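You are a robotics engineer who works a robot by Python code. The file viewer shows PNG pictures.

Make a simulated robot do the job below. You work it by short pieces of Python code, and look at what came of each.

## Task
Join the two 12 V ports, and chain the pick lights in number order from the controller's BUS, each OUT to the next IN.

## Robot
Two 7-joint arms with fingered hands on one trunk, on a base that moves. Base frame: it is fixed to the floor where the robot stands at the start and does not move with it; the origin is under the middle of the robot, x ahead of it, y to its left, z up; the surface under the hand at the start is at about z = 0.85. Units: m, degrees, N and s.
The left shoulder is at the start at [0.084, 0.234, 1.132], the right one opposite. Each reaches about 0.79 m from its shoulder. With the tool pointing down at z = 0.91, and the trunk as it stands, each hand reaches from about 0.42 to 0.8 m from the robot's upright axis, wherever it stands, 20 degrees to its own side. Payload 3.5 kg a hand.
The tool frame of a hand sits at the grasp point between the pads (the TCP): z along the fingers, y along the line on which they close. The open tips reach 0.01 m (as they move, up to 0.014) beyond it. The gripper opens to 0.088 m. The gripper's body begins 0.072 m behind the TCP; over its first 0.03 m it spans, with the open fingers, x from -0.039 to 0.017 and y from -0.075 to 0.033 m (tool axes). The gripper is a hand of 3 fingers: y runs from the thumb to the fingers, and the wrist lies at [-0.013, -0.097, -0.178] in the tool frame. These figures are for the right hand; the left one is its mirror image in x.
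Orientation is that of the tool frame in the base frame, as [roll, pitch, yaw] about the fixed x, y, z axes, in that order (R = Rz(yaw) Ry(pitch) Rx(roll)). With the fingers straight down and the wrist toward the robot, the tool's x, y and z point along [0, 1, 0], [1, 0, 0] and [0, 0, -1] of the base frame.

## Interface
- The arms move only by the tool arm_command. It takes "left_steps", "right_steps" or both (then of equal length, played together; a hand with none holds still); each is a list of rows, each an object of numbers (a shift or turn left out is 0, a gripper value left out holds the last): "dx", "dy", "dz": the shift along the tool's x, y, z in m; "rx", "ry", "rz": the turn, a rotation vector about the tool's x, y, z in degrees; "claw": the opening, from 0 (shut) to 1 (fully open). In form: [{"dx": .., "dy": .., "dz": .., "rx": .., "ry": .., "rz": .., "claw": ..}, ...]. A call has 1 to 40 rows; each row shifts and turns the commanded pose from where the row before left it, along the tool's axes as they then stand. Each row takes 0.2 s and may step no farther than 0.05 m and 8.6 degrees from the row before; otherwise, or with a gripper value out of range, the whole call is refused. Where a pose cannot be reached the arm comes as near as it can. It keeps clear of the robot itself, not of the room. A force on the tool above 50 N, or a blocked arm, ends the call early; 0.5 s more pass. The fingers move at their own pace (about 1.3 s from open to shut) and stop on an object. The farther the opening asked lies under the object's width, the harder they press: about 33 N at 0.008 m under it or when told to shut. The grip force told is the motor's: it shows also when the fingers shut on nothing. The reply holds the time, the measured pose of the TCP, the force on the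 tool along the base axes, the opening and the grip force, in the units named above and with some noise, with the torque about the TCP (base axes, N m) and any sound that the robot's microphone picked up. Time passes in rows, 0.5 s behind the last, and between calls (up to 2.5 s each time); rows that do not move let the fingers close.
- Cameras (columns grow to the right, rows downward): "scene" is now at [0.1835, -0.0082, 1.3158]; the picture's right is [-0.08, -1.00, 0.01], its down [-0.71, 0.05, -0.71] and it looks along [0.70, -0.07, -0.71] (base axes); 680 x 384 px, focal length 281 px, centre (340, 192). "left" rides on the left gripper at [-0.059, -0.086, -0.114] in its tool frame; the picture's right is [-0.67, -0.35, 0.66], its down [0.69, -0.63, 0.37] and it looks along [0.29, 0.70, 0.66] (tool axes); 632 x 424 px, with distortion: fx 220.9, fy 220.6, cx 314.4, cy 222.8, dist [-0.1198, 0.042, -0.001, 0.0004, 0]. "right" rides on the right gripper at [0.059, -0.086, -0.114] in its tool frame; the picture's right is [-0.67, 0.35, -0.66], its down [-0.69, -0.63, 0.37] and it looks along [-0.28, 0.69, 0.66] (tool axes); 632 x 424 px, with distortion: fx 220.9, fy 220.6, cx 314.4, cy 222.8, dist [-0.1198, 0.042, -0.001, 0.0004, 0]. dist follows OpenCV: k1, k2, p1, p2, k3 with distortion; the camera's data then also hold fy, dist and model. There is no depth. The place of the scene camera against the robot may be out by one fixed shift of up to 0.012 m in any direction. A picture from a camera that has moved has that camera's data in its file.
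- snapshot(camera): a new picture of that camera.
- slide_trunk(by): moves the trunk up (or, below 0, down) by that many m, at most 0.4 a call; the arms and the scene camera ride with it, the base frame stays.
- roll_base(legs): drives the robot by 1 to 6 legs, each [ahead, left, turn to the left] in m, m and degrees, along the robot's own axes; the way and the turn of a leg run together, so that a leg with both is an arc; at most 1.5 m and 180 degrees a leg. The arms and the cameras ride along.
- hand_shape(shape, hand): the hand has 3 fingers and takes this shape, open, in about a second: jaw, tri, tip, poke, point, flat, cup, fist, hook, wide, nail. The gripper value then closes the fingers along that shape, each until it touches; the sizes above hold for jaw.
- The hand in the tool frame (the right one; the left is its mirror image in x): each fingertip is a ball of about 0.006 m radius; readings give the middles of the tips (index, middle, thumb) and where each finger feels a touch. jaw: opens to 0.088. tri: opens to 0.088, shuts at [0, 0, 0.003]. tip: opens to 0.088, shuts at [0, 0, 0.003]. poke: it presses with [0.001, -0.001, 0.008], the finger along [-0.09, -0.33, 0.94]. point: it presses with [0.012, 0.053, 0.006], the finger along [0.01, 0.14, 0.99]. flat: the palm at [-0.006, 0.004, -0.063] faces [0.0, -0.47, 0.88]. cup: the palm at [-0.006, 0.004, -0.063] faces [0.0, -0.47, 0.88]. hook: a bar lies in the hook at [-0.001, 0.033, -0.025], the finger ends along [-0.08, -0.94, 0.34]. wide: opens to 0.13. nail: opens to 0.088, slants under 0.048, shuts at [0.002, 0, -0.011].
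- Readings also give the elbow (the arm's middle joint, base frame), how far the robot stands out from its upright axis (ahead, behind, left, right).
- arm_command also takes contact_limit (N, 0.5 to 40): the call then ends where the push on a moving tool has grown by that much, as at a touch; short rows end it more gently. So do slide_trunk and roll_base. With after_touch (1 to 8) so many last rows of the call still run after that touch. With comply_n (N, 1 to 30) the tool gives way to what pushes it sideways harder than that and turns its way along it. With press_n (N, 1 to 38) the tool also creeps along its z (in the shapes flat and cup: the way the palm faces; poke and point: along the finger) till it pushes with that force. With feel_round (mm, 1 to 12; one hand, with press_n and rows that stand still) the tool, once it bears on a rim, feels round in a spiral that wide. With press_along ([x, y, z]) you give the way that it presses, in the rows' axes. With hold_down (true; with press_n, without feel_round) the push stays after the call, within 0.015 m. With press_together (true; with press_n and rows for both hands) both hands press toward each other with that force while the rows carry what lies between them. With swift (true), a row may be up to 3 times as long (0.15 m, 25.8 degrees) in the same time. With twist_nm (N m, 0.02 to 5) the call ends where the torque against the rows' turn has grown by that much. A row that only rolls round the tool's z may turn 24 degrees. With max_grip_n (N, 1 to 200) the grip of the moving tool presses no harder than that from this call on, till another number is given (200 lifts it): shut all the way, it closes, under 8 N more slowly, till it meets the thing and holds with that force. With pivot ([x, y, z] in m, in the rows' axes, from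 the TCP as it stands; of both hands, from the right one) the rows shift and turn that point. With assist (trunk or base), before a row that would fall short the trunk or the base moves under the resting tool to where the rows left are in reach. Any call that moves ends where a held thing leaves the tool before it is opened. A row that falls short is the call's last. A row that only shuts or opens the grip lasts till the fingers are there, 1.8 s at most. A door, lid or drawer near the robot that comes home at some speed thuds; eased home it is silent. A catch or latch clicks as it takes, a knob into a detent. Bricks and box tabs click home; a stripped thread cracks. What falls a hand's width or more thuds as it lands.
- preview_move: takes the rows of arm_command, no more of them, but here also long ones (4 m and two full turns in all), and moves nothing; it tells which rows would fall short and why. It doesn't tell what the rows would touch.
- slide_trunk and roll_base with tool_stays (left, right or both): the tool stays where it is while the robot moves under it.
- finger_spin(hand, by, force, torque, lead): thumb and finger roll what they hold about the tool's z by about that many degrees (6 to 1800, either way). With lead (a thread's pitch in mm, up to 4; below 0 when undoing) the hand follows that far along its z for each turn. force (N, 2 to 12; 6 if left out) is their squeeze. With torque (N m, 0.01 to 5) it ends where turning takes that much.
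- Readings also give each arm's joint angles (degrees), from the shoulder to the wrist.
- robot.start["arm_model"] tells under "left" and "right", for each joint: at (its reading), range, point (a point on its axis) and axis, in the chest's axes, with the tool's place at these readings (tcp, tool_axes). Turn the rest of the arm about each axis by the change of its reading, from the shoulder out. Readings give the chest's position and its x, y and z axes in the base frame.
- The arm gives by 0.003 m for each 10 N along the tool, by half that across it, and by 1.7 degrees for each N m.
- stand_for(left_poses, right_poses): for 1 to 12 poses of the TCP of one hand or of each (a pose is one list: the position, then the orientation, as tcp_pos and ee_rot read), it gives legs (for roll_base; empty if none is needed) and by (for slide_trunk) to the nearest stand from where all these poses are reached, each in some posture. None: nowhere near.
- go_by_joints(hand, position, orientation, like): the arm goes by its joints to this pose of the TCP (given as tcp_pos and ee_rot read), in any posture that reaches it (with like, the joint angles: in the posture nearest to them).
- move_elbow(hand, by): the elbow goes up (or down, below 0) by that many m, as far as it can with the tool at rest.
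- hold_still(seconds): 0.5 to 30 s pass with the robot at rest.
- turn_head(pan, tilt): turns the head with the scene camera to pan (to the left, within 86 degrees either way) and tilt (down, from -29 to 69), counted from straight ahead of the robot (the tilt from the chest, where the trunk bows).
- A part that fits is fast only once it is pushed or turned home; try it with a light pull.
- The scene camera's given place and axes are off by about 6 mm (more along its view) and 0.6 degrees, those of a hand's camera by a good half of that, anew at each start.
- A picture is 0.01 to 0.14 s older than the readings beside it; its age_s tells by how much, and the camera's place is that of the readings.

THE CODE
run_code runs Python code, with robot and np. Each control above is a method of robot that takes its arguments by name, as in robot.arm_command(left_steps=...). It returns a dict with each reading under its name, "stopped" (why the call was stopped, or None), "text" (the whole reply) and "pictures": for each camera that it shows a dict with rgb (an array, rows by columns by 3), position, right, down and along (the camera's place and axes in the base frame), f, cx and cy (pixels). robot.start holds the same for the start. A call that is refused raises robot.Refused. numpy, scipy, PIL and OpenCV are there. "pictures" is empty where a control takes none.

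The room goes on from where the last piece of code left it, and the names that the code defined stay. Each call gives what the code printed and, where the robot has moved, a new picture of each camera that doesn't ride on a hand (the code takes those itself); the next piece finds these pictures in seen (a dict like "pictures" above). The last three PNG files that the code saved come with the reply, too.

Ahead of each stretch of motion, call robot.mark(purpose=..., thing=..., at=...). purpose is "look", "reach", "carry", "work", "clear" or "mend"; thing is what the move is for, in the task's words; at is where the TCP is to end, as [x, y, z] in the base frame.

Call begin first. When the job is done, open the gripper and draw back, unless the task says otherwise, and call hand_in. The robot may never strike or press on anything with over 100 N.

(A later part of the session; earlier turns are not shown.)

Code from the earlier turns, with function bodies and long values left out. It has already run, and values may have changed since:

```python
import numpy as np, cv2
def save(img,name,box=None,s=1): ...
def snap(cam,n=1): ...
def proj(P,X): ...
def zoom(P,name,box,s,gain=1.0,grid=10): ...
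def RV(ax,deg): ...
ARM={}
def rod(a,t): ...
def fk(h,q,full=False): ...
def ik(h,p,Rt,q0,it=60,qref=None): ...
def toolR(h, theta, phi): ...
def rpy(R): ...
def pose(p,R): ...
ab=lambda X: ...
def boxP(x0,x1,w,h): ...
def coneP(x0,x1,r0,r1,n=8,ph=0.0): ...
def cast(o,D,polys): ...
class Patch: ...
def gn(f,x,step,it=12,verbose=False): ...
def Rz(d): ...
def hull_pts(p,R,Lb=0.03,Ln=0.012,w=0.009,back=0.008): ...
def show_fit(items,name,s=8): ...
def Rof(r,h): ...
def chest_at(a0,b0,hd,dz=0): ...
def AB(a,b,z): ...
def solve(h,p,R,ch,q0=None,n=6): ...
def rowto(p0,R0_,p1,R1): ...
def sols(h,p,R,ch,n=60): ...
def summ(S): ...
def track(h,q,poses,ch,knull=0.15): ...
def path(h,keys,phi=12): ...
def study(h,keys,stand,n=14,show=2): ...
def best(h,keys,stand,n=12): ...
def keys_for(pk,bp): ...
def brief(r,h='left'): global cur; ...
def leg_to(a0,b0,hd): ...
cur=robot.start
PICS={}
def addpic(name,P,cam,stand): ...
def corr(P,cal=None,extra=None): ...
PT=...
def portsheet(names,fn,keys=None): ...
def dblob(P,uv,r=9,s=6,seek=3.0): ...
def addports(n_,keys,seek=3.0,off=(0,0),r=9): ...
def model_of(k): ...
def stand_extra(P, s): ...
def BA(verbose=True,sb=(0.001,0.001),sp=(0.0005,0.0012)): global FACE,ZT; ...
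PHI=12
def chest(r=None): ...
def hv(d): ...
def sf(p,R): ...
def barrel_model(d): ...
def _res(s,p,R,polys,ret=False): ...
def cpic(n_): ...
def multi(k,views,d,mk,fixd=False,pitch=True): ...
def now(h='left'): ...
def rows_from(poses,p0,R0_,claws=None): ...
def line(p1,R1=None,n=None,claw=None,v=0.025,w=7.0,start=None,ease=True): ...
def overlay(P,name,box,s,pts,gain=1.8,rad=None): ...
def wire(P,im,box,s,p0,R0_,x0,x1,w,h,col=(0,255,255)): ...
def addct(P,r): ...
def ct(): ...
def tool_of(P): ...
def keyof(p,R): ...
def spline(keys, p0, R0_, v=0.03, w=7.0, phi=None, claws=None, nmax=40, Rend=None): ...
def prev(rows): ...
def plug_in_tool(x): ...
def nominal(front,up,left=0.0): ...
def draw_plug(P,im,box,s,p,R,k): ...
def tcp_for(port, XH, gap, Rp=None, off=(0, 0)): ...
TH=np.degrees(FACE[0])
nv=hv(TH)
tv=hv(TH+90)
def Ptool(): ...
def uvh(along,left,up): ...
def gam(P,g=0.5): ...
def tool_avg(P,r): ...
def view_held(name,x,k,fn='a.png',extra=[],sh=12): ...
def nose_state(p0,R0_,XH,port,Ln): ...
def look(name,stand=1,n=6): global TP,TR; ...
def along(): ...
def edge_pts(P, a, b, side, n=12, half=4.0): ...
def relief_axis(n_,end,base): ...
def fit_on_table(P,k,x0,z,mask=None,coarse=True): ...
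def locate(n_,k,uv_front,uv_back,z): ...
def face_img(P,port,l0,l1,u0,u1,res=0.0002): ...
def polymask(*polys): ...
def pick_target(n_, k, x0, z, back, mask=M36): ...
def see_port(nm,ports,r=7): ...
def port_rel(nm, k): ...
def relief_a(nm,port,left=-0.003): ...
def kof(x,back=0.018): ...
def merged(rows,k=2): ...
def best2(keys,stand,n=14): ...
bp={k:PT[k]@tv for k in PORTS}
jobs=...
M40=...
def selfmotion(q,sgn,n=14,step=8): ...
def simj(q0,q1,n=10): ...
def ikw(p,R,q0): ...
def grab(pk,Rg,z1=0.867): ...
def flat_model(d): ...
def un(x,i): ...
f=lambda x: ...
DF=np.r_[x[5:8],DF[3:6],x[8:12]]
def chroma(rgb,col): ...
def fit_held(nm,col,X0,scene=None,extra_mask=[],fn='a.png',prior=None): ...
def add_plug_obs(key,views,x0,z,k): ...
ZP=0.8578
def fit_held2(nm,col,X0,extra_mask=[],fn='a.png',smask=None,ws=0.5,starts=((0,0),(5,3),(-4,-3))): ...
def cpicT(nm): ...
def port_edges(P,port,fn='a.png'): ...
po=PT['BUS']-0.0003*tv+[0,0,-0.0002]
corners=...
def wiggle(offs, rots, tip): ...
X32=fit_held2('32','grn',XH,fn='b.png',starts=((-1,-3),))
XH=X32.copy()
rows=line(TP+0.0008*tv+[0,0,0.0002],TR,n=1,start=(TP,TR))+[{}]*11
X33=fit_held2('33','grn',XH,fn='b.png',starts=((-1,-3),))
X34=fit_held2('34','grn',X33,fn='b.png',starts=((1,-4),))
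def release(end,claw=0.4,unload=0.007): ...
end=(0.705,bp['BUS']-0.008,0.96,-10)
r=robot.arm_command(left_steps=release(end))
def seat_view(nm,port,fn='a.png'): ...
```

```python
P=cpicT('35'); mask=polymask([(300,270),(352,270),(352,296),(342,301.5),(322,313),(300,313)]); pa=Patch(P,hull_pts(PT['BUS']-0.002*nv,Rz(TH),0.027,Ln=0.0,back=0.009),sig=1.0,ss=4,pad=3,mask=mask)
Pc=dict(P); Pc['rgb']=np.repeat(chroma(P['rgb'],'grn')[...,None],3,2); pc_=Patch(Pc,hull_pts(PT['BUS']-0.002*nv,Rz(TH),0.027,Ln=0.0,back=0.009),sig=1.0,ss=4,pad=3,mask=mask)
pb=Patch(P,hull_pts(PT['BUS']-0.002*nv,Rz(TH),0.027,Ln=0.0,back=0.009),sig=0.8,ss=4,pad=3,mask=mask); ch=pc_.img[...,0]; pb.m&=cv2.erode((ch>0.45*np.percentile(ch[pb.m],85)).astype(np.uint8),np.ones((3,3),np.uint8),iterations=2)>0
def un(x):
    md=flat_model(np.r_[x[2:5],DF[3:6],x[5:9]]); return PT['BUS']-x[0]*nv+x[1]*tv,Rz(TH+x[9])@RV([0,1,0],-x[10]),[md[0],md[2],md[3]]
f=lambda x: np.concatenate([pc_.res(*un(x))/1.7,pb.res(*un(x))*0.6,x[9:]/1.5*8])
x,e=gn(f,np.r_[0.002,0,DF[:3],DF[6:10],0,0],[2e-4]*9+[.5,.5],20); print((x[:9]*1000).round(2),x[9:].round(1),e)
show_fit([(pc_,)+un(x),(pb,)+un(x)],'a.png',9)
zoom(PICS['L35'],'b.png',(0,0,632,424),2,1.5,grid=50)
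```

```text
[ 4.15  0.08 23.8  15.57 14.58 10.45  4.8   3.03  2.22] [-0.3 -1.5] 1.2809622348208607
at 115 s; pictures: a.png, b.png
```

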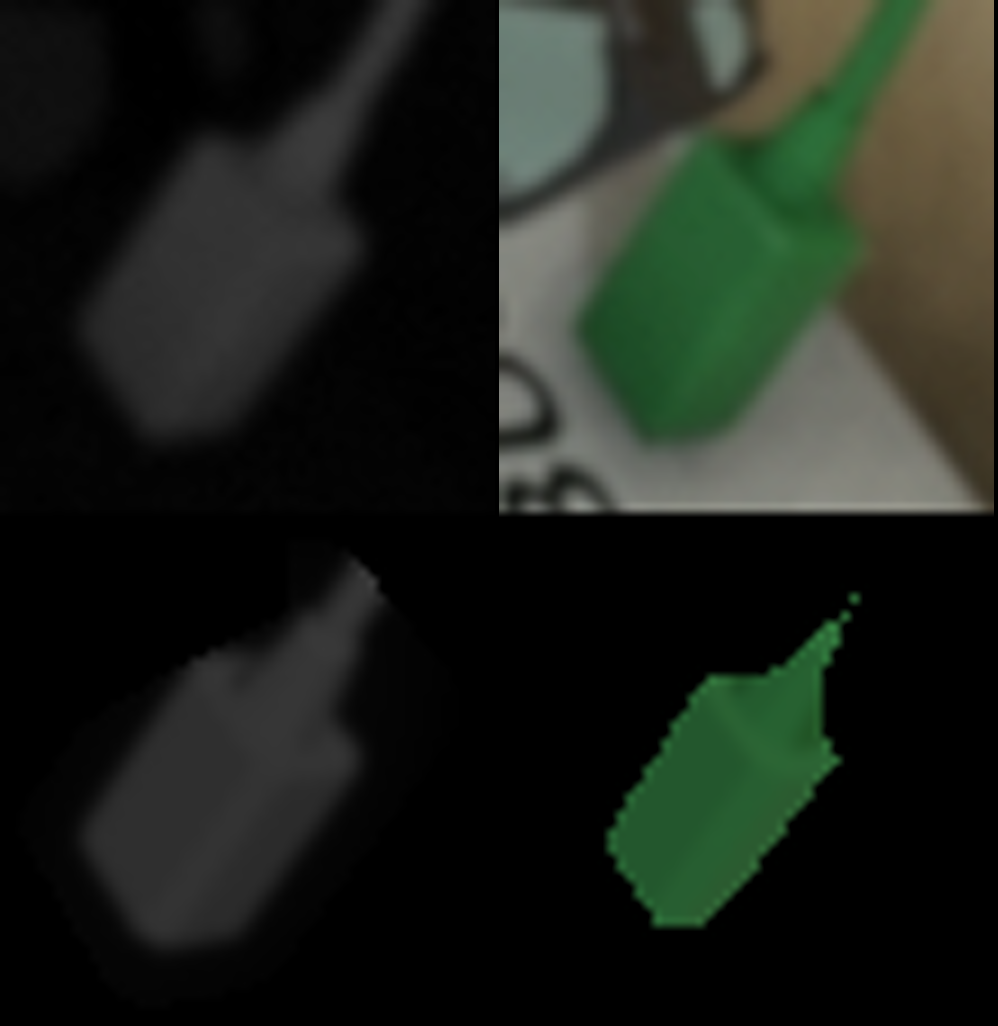

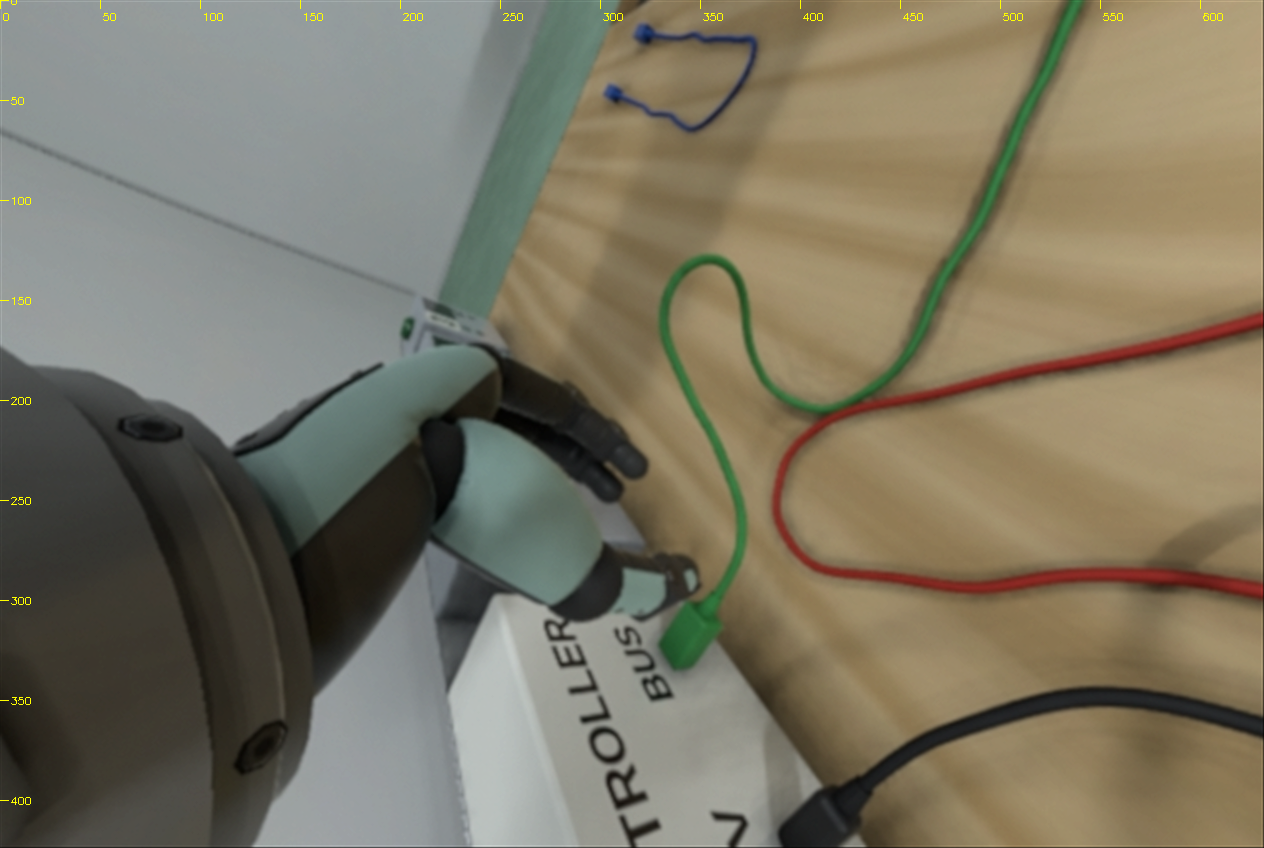

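```python
def fam(p,R,ch,n=60):
    S=sols('left',p,R,ch,n)
    if len(S)==0: return S
    S=S[(S[:,5]>0)&(S[:,7]>0.97)]; A=ARM['left']; m=np.minimum(S[:,:7]-A['rng'][:,0],A['rng'][:,1]-S[:,:7]).min(1) if len(S) else []
    return np.c_[S,m][np.argsort(-np.array(m))] if len(S) else S
for st_ in [(0.01,-0.10,-48),(0.01,-0.2,-45),(0.01,-0.28,-45),(0.01,-0.33,-45)]:
    ch=chest_at(st_[0],st_[1],st_[2]-0.7); print(st_)
    for nm,k in [('gL',(0.395,-0.107,0.861,-170)),('rB',(0.511,0.096,0.861,129)),('rA',(0.567,0.141,0.861,132)),('mid',(0.46,-0.02,0.93,190)),('mid2',(0.48,-0.2,0.94,260)),('2IN',(0.768,bp['2IN'],0.907,0)),('1IN',(0.768,bp['1IN'],0.907,0)),('1OUT',(0.768,bp['1OUT'],0.907,0)),('3IN',(0.768,bp['3IN'],0.907,0))]:
        S=fam(AB(*k[:3]),toolR('left',TH+k[3],PHI),ch)
        print('  ',nm,*([S[0,:7].round(0),S[0,7].round(2),S[0,8].round(0)] if len(S) else ['none']))
```

```text
(0.01, -0.1, -48)
   gL [  45.   73.  -46.  131. -138.  149.  -27.] 1.05 13.0
   rB none
   rA [106.  26. 133. 130. 124.  40.  98.] 1.16 14.0
   mid [-19. 124.  11. 128. -97. 111. -37.] 1.27 16.0
   mid2 [ 46.  77. -29. 107. -97. 119.  35.] 1.08 37.0
   2IN [ 39.  78. -21.  69. -98.  71. 104.] 1.08 66.0
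   1IN [ 82.  59. -73.  42. -80.  58. 110.] 1.12 40.0
   1OUT none
   3IN none
(0.01, -0.2, -45)
   gL [-51. 133.  31. 135. -94.  88. -14.] 1.25 9.0
   rB [ -11.  142.  -55.  138. -157.   47.  -34.] 1.32 5.0
   rA [ 96.  37. 128. 123. 120.  52.  90.] 1.13 19.0
   mid [ -55.   96.   52.  131. -137.  145.  -64.] 1.19 11.0
   mid2 [ 26.  89. -15. 113. -92. 118.  25.] 1.11 31.0
   2IN [ 31.  87. -24.  68. -80.  68.  92.] 1.11 60.0
   1IN [ 73.  71. -65.  59. -82.  58. 110.] 1.12 57.0
   1OUT [ 89.  58. -91.  42. -61.  53. 106.] 1.14 40.0
   3IN none
(0.01, -0.28, -45)
   gL none
   rB [ 74.  32. 124. 130. 117.  84.  82.] 1.02 14.0
   rA [  -0.  133.  -77.  114. -149.   26.  -44.] 1.3 14.0
   mid [  87.  137. -104.  135. -136.  127.  -71.] 1.23 9.0
   mid2 [  -7.   83.   21.  115. -107.  136.    9.] 1.09 28.0
   2IN [ 14.  87.  -6.  64. -80.  76.  79.] 1.1 60.0
   1IN [ 52.  77. -37.  66. -93.  67. 105.] 1.09 64.0
   1OUT [  61.   65.  -38.   58. -105.   70.  109.] 1.07 56.0
   3IN [ 90.  20.  91.  30. 118.  86.  69.] 1.09 28.0
(0.01, -0.33, -45)
   gL none
   rB [ 76.  46. 128. 122. 118.  79.  74.] 1.06 19.0
   rA [ 56.  41. 119. 105. 114.  86. 100.] 0.98 28.0
   mid [146.  54. 126. 130. -43.  26. -75.] 1.35 14.0
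   mid2 [ 106.   16.  114.  118.   11.  125. -125.] 1.16 26.0
   2IN [  7.  84.   7.  58. -88.  85.  71.] 1.09 56.0
   1IN [ 43.  82. -31.  68. -88.  68. 100.] 1.09 65.0
   1OUT [ 71.  79. -69.  65. -73.  55. 106.] 1.13 63.0
   3IN [ 87.  62. -89.  47. -63.  52. 107.] 1.14 45.0
at 115 s; pictures: none, as the robot has not moved
```

```python
def best3(keys,stand,sg,n=30,top=2):
    ch=chest_at(stand[0],stand[1],stand[2]-0.7); ps=path('left',keys); out=[]
    for end in (0,1):
        S=sols('left',*(ps[-1] if end else ps[0]),ch,n)
        for s in S:
            if s[5]*sg<0: continue
            r=track('left',s[:7],ps[::-1] if end else ps,ch)
            if r and r[2][:,2].min()>0.97:
                Q=r[0][::-1] if end else r[0]; out.append((min(r[1],Q[:,3].min()-20),Q[0],Q[-1],r[2][:,2].min()))
    out.sort(key=lambda o:-o[0]); return [(round(o[0]),o[1].round(0).tolist(),o[2].round(0).tolist(),round(o[3],2)) for o in out[:top]]
kA=[(0.567,0.141,0.861,132),(0.535,0.125,0.89,128),(0.53,0.07,0.96,110),(0.59,-0.08,1.0,75),(0.65,-0.28,0.98,35),(0.70,-0.42,0.92,5),(0.768,bp['1OUT'],0.907,0)]
kB=[(0.52,0.05,0.861,115),(0.53,0.03,0.94,100),(0.70,bp['2IN'],0.92,5),(0.768,bp['2IN'],0.907,0)]
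for st_ in [(0.01,-0.27,-48),(0.01,-0.32,-48),(0.01,-0.32,-38),(0.01,-0.37,-40)]:
    print(st_)
    for nm,ks,sg in (('A',kA,-1),('B',kB,-1),('bF-',jobs['bluF>2OUT'],-1),('bN-',jobs['bluN>3IN'],-1),('bF+',jobs['bluF>2OUT'],1),('bN+',jobs['bluN>3IN'],1)):
        print('  ',nm,best3(ks,st_,sg,top=1))
xgL,i2=locate('S35','grn',(293,311.5),(288.5,297.5),ZP); kL=kof(xgL); pg=AB(kL[0],kL[1],0.892); Rg=toolR('left',xgL[2],PHI)
for q_ in ([45,73,-46,131,-138,149,-27],[70,85,-72,131,-110,125,-12]):
    q,e=ikw(pg,Rg,q_); print(q.round(0),e,ikw(pg-[0,0,0.032],Rg,q)[0].round(0))
print(simj(cur['left_joint angles'],q))
```

```text
(0.01, -0.27, -48)
   A [(6, [-55.0, 50.0, 52.0, 113.0, 68.0, -98.0, 98.0], [53.0, 63.0, -21.0, 61.0, 105.0, -77.0, -27.0], np.float64(1.05))]
   B [(5, [-47.0, 35.0, 52.0, 135.0, 64.0, -109.0, 89.0], [13.0, 67.0, 29.0, 67.0, 118.0, -102.0, -41.0], np.float64(0.98))]
   bF- [(18, [62.0, 33.0, -33.0, 73.0, 141.0, -131.0, -58.0], [20.0, 68.0, 16.0, 71.0, 114.0, -93.0, -35.0], np.float64(0.99))]
   bN- [(17, [61.0, 37.0, -42.0, 88.0, 141.0, -120.0, -57.0], [72.0, 47.0, -28.0, 37.0, 96.0, -75.0, -32.0], np.float64(0.99))]
   bF+ [(47, [71.0, 43.0, -54.0, 73.0, -106.0, 111.0, 36.0], [18.0, 78.0, 4.0, 71.0, -102.0, 79.0, 94.0], np.float64(1.04))]
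   bN+ [(18, [103.0, 48.0, -108.0, 88.0, -51.0, 71.0, 37.0], [96.0, 54.0, -115.0, 38.0, -36.0, 48.0, 101.0], np.float64(1.15))]
(0.01, -0.32, -48)
   A [(13, [65.0, 49.0, 126.0, 105.0, -24.0, -76.0, -43.0], [90.0, 20.0, 104.0, 68.0, -4.0, -115.0, -76.0], np.float64(1.03))]
   B [(12, [103.0, 63.0, 131.0, 127.0, -18.0, -68.0, -104.0], [99.0, 61.0, 135.0, 62.0, -48.0, -110.0, -110.0], np.float64(1.18))]
   bF- [(7, [115.0, -16.0, 134.0, 86.0, -40.0, -136.0, -144.0], [100.0, 47.0, 129.0, 71.0, -37.0, -110.0, -107.0], np.float64(1.14))]
   bN- [(16, [57.0, 46.0, -43.0, 100.0, 142.0, -115.0, -59.0], [63.0, 56.0, -29.0, 52.0, 102.0, -74.0, -28.0], np.float64(0.99))]
   bF+ [(44, [62.0, 49.0, -47.0, 86.0, -109.0, 113.0, 39.0], [9.0, 79.0, 11.0, 69.0, -98.0, 81.0, 87.0], np.float64(1.02))]
   bN+ [(33, [83.0, 58.0, -82.0, 100.0, -78.0, 82.0, 49.0], [81.0, 66.0, -77.0, 53.0, -76.0, 53.0, 114.0], np.float64(1.11))]
(0.01, -0.32, -38)
   A [(12, [64.0, 31.0, 112.0, 108.0, -20.0, -84.0, -27.0], [88.0, 13.0, 91.0, 55.0, 4.0, -110.0, -67.0], np.float64(0.98))]
   B [(12, [-39.0, 44.0, 47.0, 129.0, 64.0, -107.0, 84.0], [32.0, 66.0, 13.0, 57.0, 118.0, -104.0, -46.0], np.float64(0.99))]
   bF- [(16, [67.0, 30.0, -42.0, 72.0, 143.0, -128.0, -63.0], [38.0, 70.0, -7.0, 64.0, 120.0, -87.0, -43.0], np.float64(1.0))]
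   bN- [(5, [83.0, 42.0, -75.0, 88.0, 149.0, -94.0, -80.0], [90.0, 42.0, -86.0, 25.0, 147.0, -60.0, -49.0], np.float64(1.08))]
   bF+ [(45, [85.0, 41.0, -78.0, 73.0, -84.0, 98.0, 33.0], [60.0, 88.0, -62.0, 65.0, -64.0, 63.0, 84.0], np.float64(1.09))]
   bN+ [(5, [85.0, 42.0, -80.0, 88.0, -83.0, 91.0, 43.0], [87.0, 41.0, -69.0, 25.0, -84.0, 64.0, 99.0], np.float64(1.1))]
(0.01, -0.37, -40)
   A [(18, [70.0, 48.0, 124.0, 98.0, -29.0, -70.0, -45.0], [95.0, 18.0, 109.0, 63.0, -12.0, -110.0, -81.0], np.float64(1.05))]
   B [(15, [-47.0, 42.0, 53.0, 123.0, 63.0, -93.0, 72.0], [24.0, 73.0, 16.0, 51.0, 126.0, -104.0, -54.0], np.float64(1.01))]
   bF- [(13, [59.0, 41.0, -40.0, 87.0, 146.0, -126.0, -60.0], [27.0, 75.0, 0.0, 62.0, 127.0, -89.0, -49.0], np.float64(0.99))]
   bN- [(14, [58.0, 43.0, -46.0, 101.0, 143.0, -118.0, -58.0], [68.0, 50.0, -31.0, 48.0, 103.0, -76.0, -32.0], np.float64(0.99))]
   bF+ [(43, [70.0, 50.0, -59.0, 87.0, -100.0, 107.0, 37.0], [33.0, 88.0, -29.0, 63.0, -74.0, 72.0, 79.0], np.float64(1.05))]
   bN+ [(29, [89.0, 55.0, -89.0, 102.0, -74.0, 80.0, 45.0], [87.0, 60.0, -86.0, 49.0, -67.0, 53.0, 107.0], np.float64(1.13))]
S35 grn front [   0.3919   -0.0257 -157.2687] panel [ 0.377  -0.1099  0.8578] -169.8 res 9.1
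[  48.   76.  -43.  134. -134.  153.  -27.] 1.5073238155998628e-05 [  45.   74.  -45.  132. -137.  150.  -26.]
[  72.   84.  -72.  135. -111.  126.  -13.] 2.1767321194011552e-06 [  68.   82.  -74.  133. -114.  122.  -11.]
[[ 0.71  -0.05   0.961  0.701  0.05   1.137  0.457  0.174  1.226]
 [ 0.666 -0.072  0.933  0.689  0.018  1.114  0.466  0.17   1.212]
 [ 0.621 -0.089  0.913  0.672 -0.014  1.094  0.474  0.165  1.2  ]
 [ 0.579 -0.102  0.898  0.652 -0.047  1.079  0.483  0.158  1.188]
 [ 0.54  -0.111  0.888  0.628 -0.079  1.068  0.492  0.149  1.177]
 [ 0.504 -0.116  0.883  0.601 -0.108  1.061  0.5    0.138  1.168]
 [ 0.474 -0.117  0.88   0.572 -0.135  1.057  0.508  0.126  1.159]
 [ 0.448 -0.116  0.881  0.539 -0.158  1.057  0.515  0.112  1.152]
 [ 0.426 -0.114  0.883  0.506 -0.176  1.059  0.522  0.097  1.146]
 [ 0.409 -0.111  0.887  0.471 -0.19   1.063  0.527  0.081  1.142]
 [ 0.395 -0.107  0.892  0.436 -0.198  1.069  0.532  0.063  1.14 ]]
at 115 s; pictures: none, as the robot has not moved
```

```python
import inspect
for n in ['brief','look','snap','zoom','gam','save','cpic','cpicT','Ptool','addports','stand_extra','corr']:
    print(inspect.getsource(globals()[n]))
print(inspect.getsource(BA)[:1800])
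P=PICS['S35']; save(gam(P,0.7)['rgb'],'a.png',s=2)
print(ARM['left']['rng'])
```

```text
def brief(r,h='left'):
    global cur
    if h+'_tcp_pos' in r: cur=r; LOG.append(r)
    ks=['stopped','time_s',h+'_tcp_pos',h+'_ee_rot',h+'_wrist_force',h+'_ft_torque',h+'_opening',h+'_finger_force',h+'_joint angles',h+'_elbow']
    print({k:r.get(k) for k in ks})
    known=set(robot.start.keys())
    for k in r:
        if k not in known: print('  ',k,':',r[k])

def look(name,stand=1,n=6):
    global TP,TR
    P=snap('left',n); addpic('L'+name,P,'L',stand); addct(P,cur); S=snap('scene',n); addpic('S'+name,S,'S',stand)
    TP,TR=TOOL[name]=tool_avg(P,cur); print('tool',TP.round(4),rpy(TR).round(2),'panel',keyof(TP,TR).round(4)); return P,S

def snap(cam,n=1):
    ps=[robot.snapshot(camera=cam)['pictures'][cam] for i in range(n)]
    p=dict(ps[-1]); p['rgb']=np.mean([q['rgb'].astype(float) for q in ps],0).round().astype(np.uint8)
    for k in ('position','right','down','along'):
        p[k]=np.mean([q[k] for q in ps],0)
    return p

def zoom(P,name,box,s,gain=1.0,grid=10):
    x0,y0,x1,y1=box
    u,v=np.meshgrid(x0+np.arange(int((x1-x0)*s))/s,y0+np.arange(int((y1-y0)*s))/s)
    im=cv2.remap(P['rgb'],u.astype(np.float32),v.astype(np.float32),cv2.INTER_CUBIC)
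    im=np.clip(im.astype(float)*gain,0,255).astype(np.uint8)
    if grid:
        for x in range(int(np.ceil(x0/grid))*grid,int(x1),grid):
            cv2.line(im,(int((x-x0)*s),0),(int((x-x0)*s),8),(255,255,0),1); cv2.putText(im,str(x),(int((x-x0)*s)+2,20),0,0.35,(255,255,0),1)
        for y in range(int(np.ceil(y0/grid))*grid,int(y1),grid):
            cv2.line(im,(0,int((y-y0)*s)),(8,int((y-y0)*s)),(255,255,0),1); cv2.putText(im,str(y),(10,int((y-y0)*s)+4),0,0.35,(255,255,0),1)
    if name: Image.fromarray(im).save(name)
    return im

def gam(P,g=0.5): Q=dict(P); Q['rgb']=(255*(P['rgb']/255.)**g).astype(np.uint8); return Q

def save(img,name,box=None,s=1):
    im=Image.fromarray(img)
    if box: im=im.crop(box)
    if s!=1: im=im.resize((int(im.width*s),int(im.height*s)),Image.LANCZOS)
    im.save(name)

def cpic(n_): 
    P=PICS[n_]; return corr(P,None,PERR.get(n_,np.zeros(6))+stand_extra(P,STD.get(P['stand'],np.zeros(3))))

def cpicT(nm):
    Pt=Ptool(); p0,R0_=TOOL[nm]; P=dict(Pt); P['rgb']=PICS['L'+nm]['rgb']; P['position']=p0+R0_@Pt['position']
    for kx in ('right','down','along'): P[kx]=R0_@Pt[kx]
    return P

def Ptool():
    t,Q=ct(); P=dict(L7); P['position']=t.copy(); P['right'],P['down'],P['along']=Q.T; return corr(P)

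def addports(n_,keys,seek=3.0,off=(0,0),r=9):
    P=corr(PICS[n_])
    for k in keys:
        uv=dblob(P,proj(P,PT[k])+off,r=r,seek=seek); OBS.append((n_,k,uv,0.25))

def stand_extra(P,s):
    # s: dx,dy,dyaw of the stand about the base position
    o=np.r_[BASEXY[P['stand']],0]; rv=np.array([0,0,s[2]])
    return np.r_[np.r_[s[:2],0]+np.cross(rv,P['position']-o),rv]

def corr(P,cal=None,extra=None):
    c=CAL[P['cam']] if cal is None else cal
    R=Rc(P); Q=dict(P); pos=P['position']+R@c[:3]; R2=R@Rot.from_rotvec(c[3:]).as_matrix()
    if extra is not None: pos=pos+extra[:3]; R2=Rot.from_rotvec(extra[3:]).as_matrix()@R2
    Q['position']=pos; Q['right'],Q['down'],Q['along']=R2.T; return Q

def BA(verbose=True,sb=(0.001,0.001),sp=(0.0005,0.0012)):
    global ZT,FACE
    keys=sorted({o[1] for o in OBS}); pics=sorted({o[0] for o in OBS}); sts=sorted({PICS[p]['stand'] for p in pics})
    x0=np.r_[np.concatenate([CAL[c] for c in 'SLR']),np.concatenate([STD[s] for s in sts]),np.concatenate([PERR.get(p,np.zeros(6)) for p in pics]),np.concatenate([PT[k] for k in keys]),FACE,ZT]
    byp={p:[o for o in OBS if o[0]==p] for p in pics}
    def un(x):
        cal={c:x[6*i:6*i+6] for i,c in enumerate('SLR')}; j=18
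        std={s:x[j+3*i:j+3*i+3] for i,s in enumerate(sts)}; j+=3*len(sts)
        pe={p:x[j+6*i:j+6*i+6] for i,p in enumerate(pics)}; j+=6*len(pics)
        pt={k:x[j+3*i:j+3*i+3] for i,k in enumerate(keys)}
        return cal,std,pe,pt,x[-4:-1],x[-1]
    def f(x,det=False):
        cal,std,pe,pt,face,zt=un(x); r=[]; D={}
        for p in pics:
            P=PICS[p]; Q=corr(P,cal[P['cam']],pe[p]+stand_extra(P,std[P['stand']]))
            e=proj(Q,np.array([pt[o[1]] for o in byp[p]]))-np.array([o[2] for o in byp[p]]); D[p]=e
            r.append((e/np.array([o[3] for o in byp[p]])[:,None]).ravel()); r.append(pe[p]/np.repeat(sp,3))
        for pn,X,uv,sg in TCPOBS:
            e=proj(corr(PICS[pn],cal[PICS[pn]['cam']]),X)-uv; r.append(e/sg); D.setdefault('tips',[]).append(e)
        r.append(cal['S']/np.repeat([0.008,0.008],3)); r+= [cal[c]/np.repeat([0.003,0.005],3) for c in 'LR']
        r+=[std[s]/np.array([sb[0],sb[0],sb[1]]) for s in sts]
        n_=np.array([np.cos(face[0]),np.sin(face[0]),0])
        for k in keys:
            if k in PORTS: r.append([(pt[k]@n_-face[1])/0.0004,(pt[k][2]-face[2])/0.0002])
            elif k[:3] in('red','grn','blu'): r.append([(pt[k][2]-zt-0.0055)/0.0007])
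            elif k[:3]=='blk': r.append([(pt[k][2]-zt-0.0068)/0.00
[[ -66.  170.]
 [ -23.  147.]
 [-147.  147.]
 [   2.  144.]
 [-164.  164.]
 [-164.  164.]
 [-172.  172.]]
at 115 s; pictures: a.png
```

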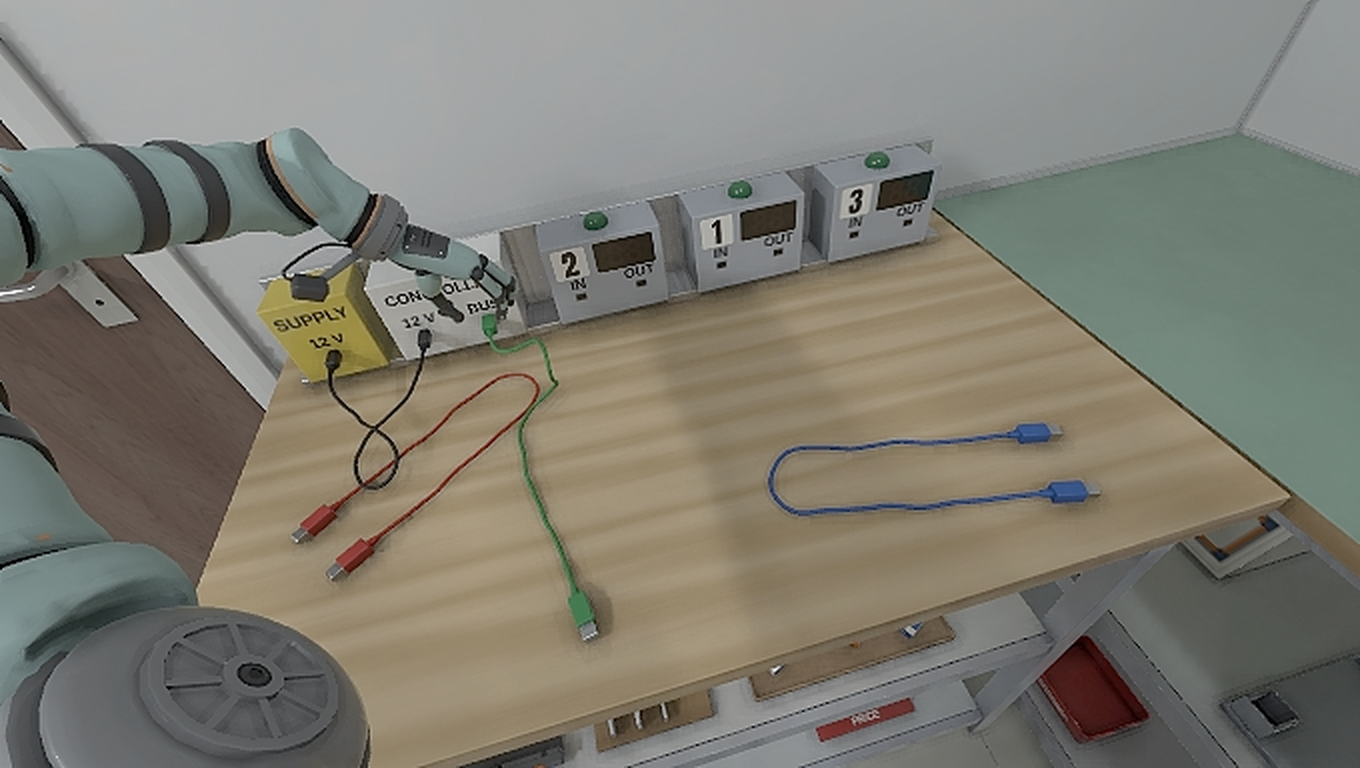

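```python
print(kL,xgL)
Rg=toolR('left',xgL[2],PHI)
keys=[(0.66,-0.07,0.975,-35),(0.55,-0.10,0.97,-95),(0.43,-0.11,0.93,-155),(kL[0],kL[1],0.892,kL[3])]
rows=spline(keys,TP,TR,v=0.03,w=7.5); print(robot.preview_move(left_steps=rows)['text'])
q0=cur['left_joint angles']
for z in (0.892,0.91,0.93):
    q,e=ikw(AB(kL[0],kL[1],z),Rg,np.array([72,84,-72,135,-111,126,-13.])); print(z,q.round(0),e); print(simj(q0,q)[:,:3].T)
```

```text
[   0.39474817   -0.10671138    0.861      -169.77528534] [   0.39188787   -0.02565148 -157.26874337]
every row is in reach
left fingertips at the last pose, as now bent (base frame): [[0.404, 0.003, 0.888], [0.391, -0.001, 0.891], [0.418, -0.042, 0.89]]
0.892 [  72.   84.  -72.  135. -111.  126.  -13.] 1.3573250956030755e-05
[[ 0.71   0.666  0.621  0.579  0.54   0.505  0.474  0.448  0.426  0.409  0.395]
 [-0.05  -0.072 -0.089 -0.102 -0.111 -0.116 -0.117 -0.116 -0.114 -0.111 -0.107]
 [ 0.961  0.933  0.913  0.898  0.888  0.883  0.88   0.881  0.883  0.887  0.892]]
0.91 [  74.   85.  -71.  135. -109.  128.  -14.] 3.8359788362420135e-06
[[ 0.71   0.665  0.621  0.578  0.539  0.503  0.473  0.447  0.425  0.408  0.395]
 [-0.05  -0.073 -0.092 -0.106 -0.115 -0.12  -0.121 -0.12  -0.116 -0.112 -0.107]
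 [ 0.961  0.936  0.918  0.906  0.898  0.895  0.894  0.896  0.899  0.904  0.91 ]]
0.93 [  77.   87.  -70.  136. -108.  131.  -15.] 2.162409134377863e-05
[[ 0.71   0.665  0.62   0.577  0.538  0.502  0.472  0.446  0.425  0.408  0.395]
 [-0.05  -0.075 -0.095 -0.11  -0.119 -0.124 -0.125 -0.123 -0.119 -0.113 -0.107]
 [ 0.961  0.939  0.924  0.915  0.91   0.908  0.909  0.912  0.917  0.923  0.93 ]]
at 115 s; pictures: scene
```

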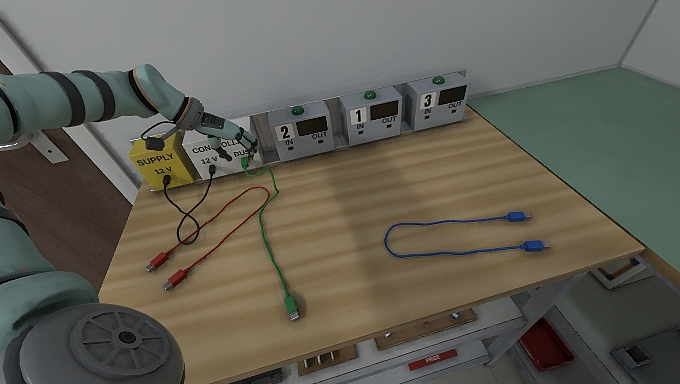

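```python
kg=(kL[0],kL[1],0.892,kL[3]); pg=AB(*kg[:3])
rows1=spline(keys,TP,TR,v=0.03,w=7.5)
p2=AB(kL[0],kL[1],0.857)
rows2=line(p2,Rg,n=1,start=(pg,Rg))
kc=[(0.40,-0.115,0.90,-165),(0.45,-0.20,0.93,-120),(0.55,-0.30,0.93,-60),(0.66,-0.35,0.915,-10),(0.72,bp['1IN'],0.905,0)]
rows3=spline(kc,p2,Rg,v=0.03,w=7.5)
p3=AB(*kc[-1][:3]); R3=toolR('left',TH,PHI)
rows4=line(AB(0.772,bp['1IN'],0.905),R3,n=1,start=(p3,R3))
allr=merged(rows1,2)+rows2+merged(rows3,2)+rows4
print(len(rows1),len(rows3),len(allr)); print(robot.preview_move(left_steps=allr)['text'])
r=track('left',np.array(cur['left_joint angles'],float),path('left',[tuple(keyof(TP,TR))]+keys),chest()); print(None if r is None else (r[0][::3].round(0),r[1],r[2][::3].round(2)))
```

```text
25 28 29
every row is in reach
left fingertips at the last pose, as now bent (base frame): [[0.832, -0.202, 0.903], [0.846, -0.2, 0.906], [0.826, -0.155, 0.905]]
(array([[  39.,  114.,  -55.,   85.,  -40.,   59.,   73.],
       [  41.,  115.,  -53.,   88.,  -44.,   72.,   57.],
       [  42.,  113.,  -50.,   90.,  -53.,   87.,   41.],
       [  45.,  109.,  -47.,   94.,  -65.,  101.,   26.],
       [  48.,  104.,  -45.,  100.,  -78.,  114.,   13.],
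       [  52.,  100.,  -45.,  110.,  -90.,  123.,    1.],
       [  56.,   94.,  -48.,  120., -101.,  131.,   -9.],
       [  60.,   86.,  -55.,  131., -113.,  135.,  -15.]]), np.float64(9.658704512965272), array([[0.41, 0.27, 1.22],
       [0.41, 0.27, 1.22],
       [0.42, 0.27, 1.22],
       [0.43, 0.26, 1.2 ],
       [0.44, 0.25, 1.19],
       [0.46, 0.24, 1.17],
       [0.47, 0.23, 1.15],
       [0.5 , 0.2 , 1.13]]))
at 115 s; pictures: scene
```

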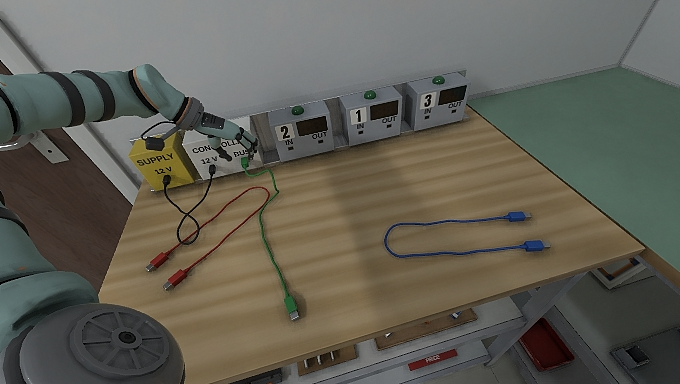

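```python
robot.mark(purpose='reach',thing='free plug of the green cable',at=[float(v) for v in AB(kL[0],kL[1],0.857)])
r=robot.arm_command(left_steps=rows1); brief(r)
look('36'); x36,pk=pick_target('36','grn',xgL,ZP,0.018,M40)
save(gam(PICS['L36'],0.7)['rgb'],'b.png',s=2)
```

```text
{'stopped': None, 'time_s': 120.7, 'left_tcp_pos': [0.4099, -0.0184, 0.8928], 'left_ee_rot': [179.8, -11.9, -156.7], 'left_wrist_force': [-0.1, -0.6, 0.7], 'left_ft_torque': [0.01, -0.03, 0.04], 'left_opening': 0.036, 'left_finger_force': 0.0, 'left_joint angles': [59.9, 81.6, -56.9, 135.2, -118.0, 135.8, -15.7], 'left_elbow': [0.5049, 0.1836, 1.1087]}
   left joints allow a turn about the tool's z of : [30.0, -150.0]
tool [ 0.4096 -0.0188  0.8921] [ 179.85  -11.86 -156.76] panel [   0.3958   -0.1071    0.8921 -169.2673]
front [   0.393    -0.0233 -156.7155] shift [1.1 2.3] 0.6 res 3.6
at 121 s; pictures: scene, a.png, b.png
```

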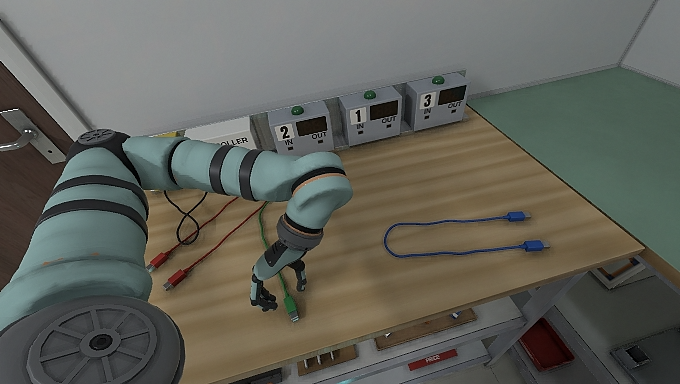

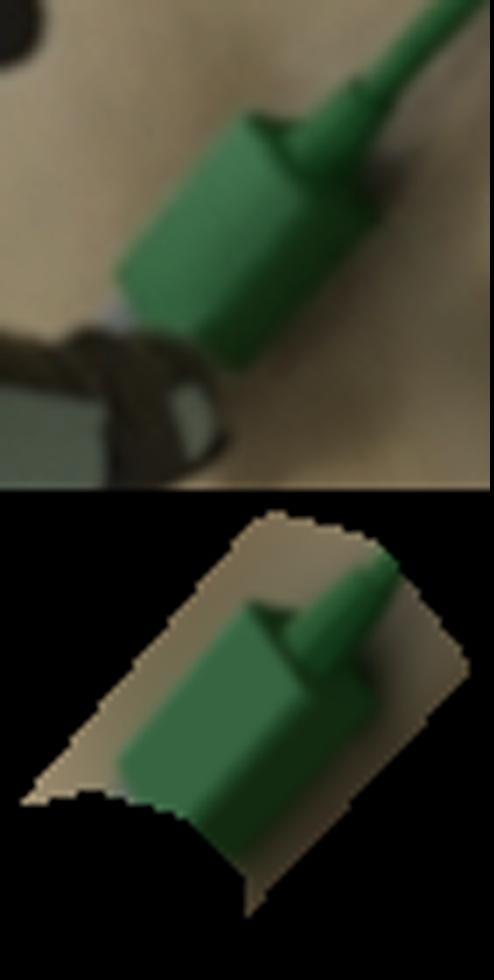

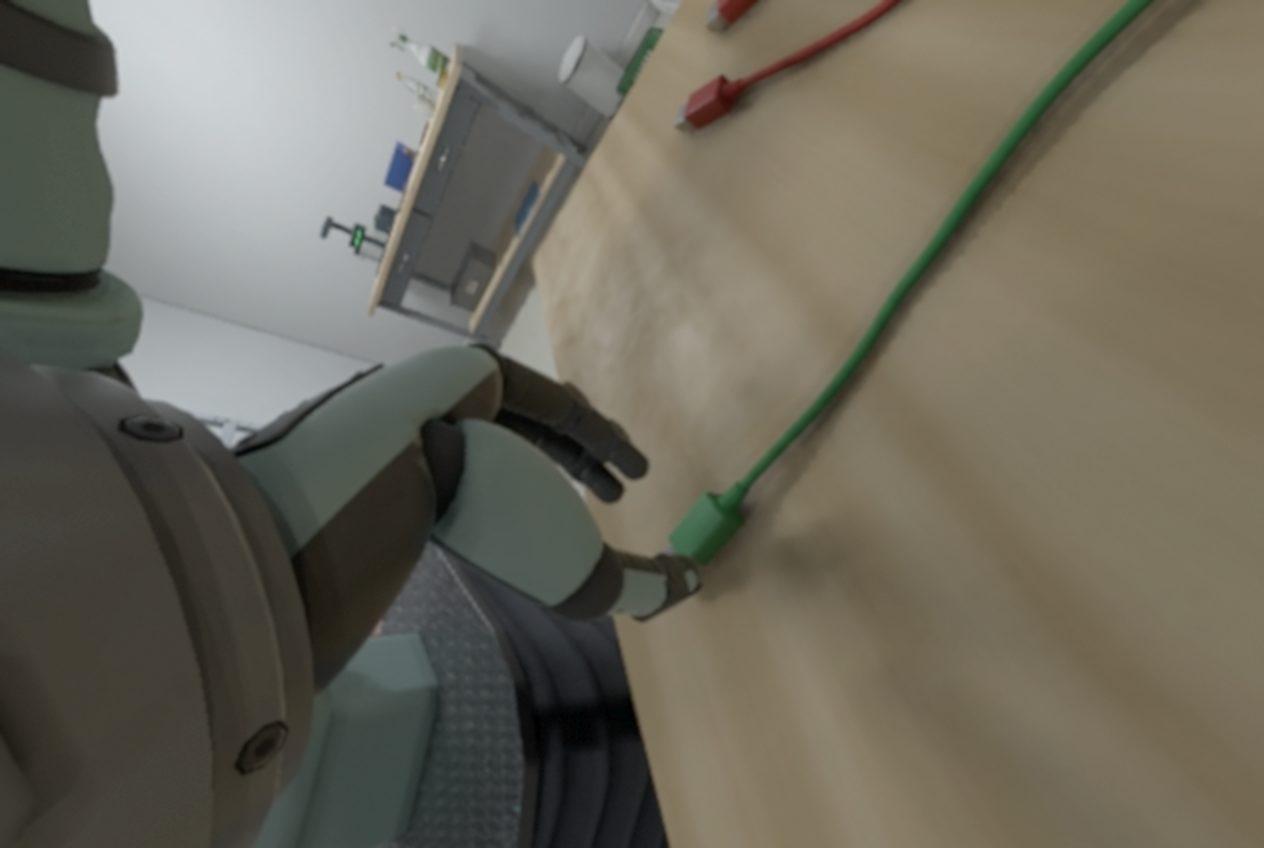

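```python
Rg=toolR('left',x36[2],PHI); pk2=pk+0.001*hv(x36[2]+90)
r=grab(pk2,Rg)
look('37'); XH=nominal(0.016,-0.002,-0.001); view_held('37',XH,'flat',sh=20)
```

```text
{'stopped': None, 'time_s': 124.9, 'left_tcp_pos': [0.4085, -0.0188, 0.8621], 'left_ee_rot': [-179.7, -12.2, -156.9], 'left_wrist_force': [0.3, 0.1, -0.3], 'left_ft_torque': [-0.02, -0.02, 0.01], 'left_opening': 0.0162, 'left_finger_force': 24.9, 'left_joint angles': [56.3, 79.8, -59.2, 133.8, -121.1, 131.7, -14.6], 'left_elbow': [0.5042, 0.1855, 1.0947]}
   left_mean force : [-0.22, -0.07, 0.9]
   left_touch : [[-0.0041, 0.0098, 0.0023], [0.0084, 0.0117, 0.0015], [-0.0006, -0.0059, 0.0011]]
   right_mean force : [0.08, 0.01, -0.06]
   left joints allow a turn about the tool's z of : [30.0, -170.0]
   a touch in row 10; it went on from row 11 : 
[[-0.0038, 0.0123, 0.0015], [0.0084, 0.0135, 0.0024], [0.0002, -0.0094, 0.0003]]
tool [ 0.4088 -0.0195  0.8617] [-179.72  -12.19 -156.91] panel [   0.3949   -0.1076    0.8617 -169.4146]
at 125 s; pictures: scene, a.png
```

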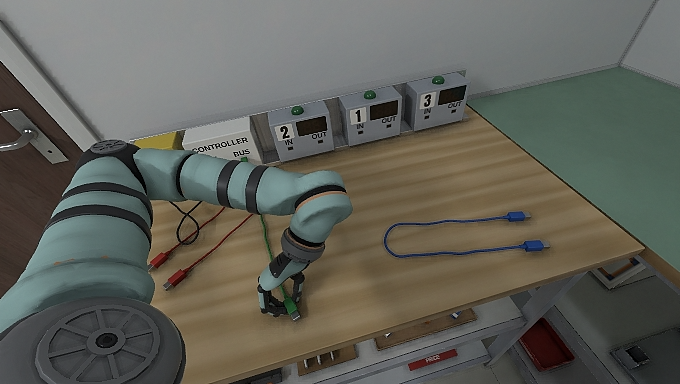

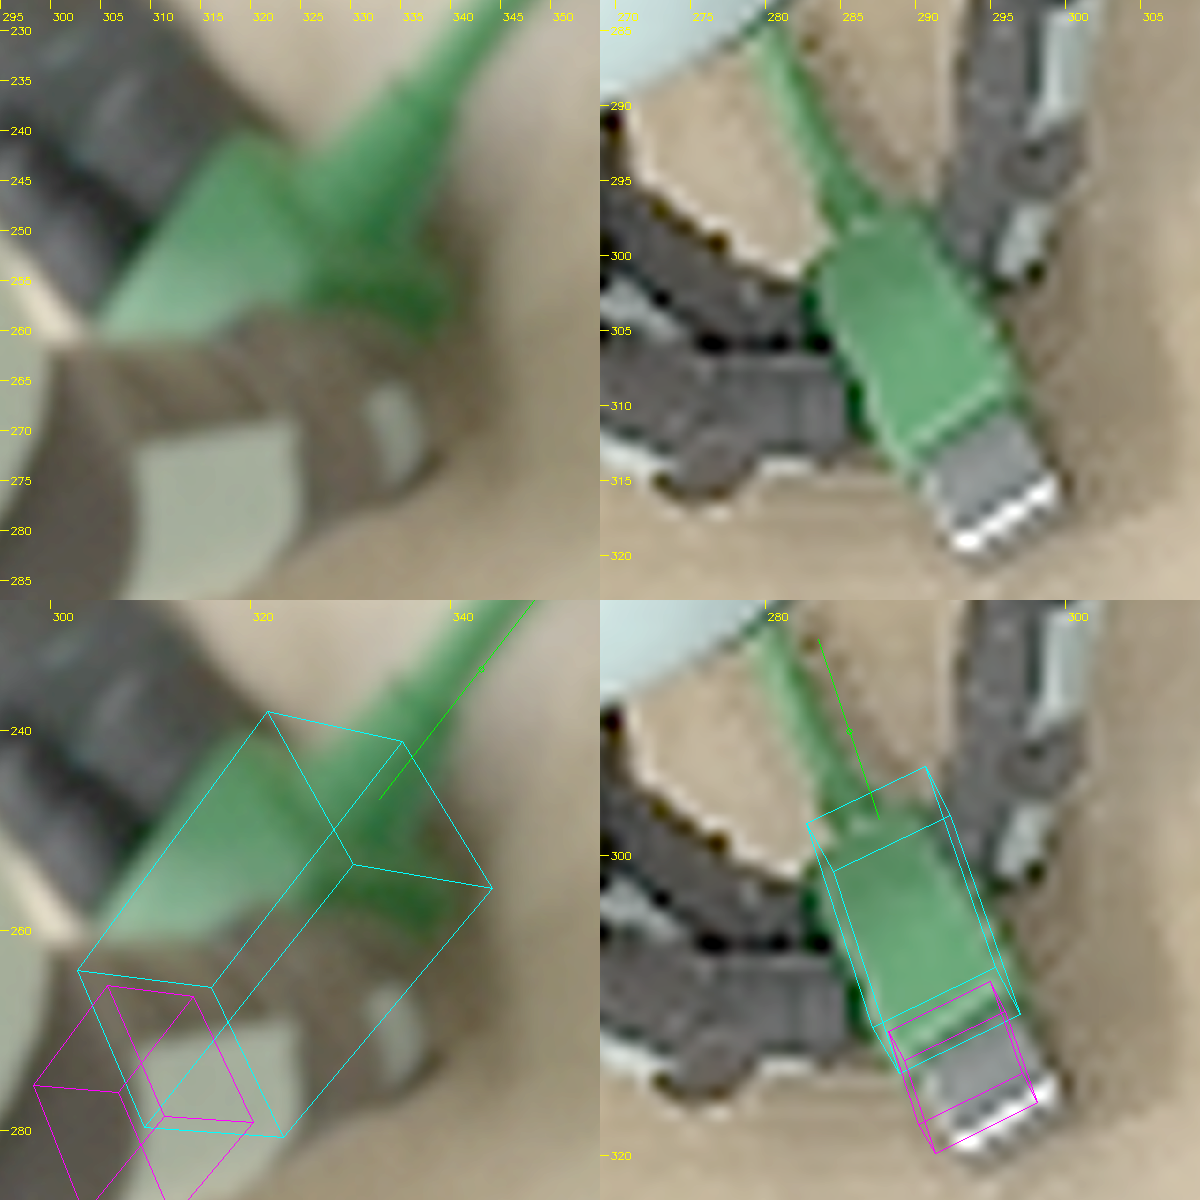

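```python
print(cur['stands out'],cur['right_tcp_pos'],ab(np.array(cur['right_tcp_pos'])),ab(np.array(cur['right_elbow'])),cur['robot x, y, heading'])
PR=snap('right',3); save(gam(PR,0.7)['rgb'],'a.png',s=2); print(PR['position'],ab(PR['position']),PR['along'])
save(gam(PICS['S37'],0.6)['rgb'],'b.png',box=(440,130,680,384),s=4)
```

```text
[0.535, 0.265, 0.569, 0.497] [0.3201, -0.506, 1.1628] [ 0.2029 -0.5633  1.1628] [-0.1396 -0.5852  1.2786] [0.03, -0.0967, -35.1]
[ 0.284  -0.4091  1.2767] [ 0.1887 -0.4609  1.2767] [ 0.398  -0.6335 -0.6636]
at 125 s; pictures: a.png, b.png
```

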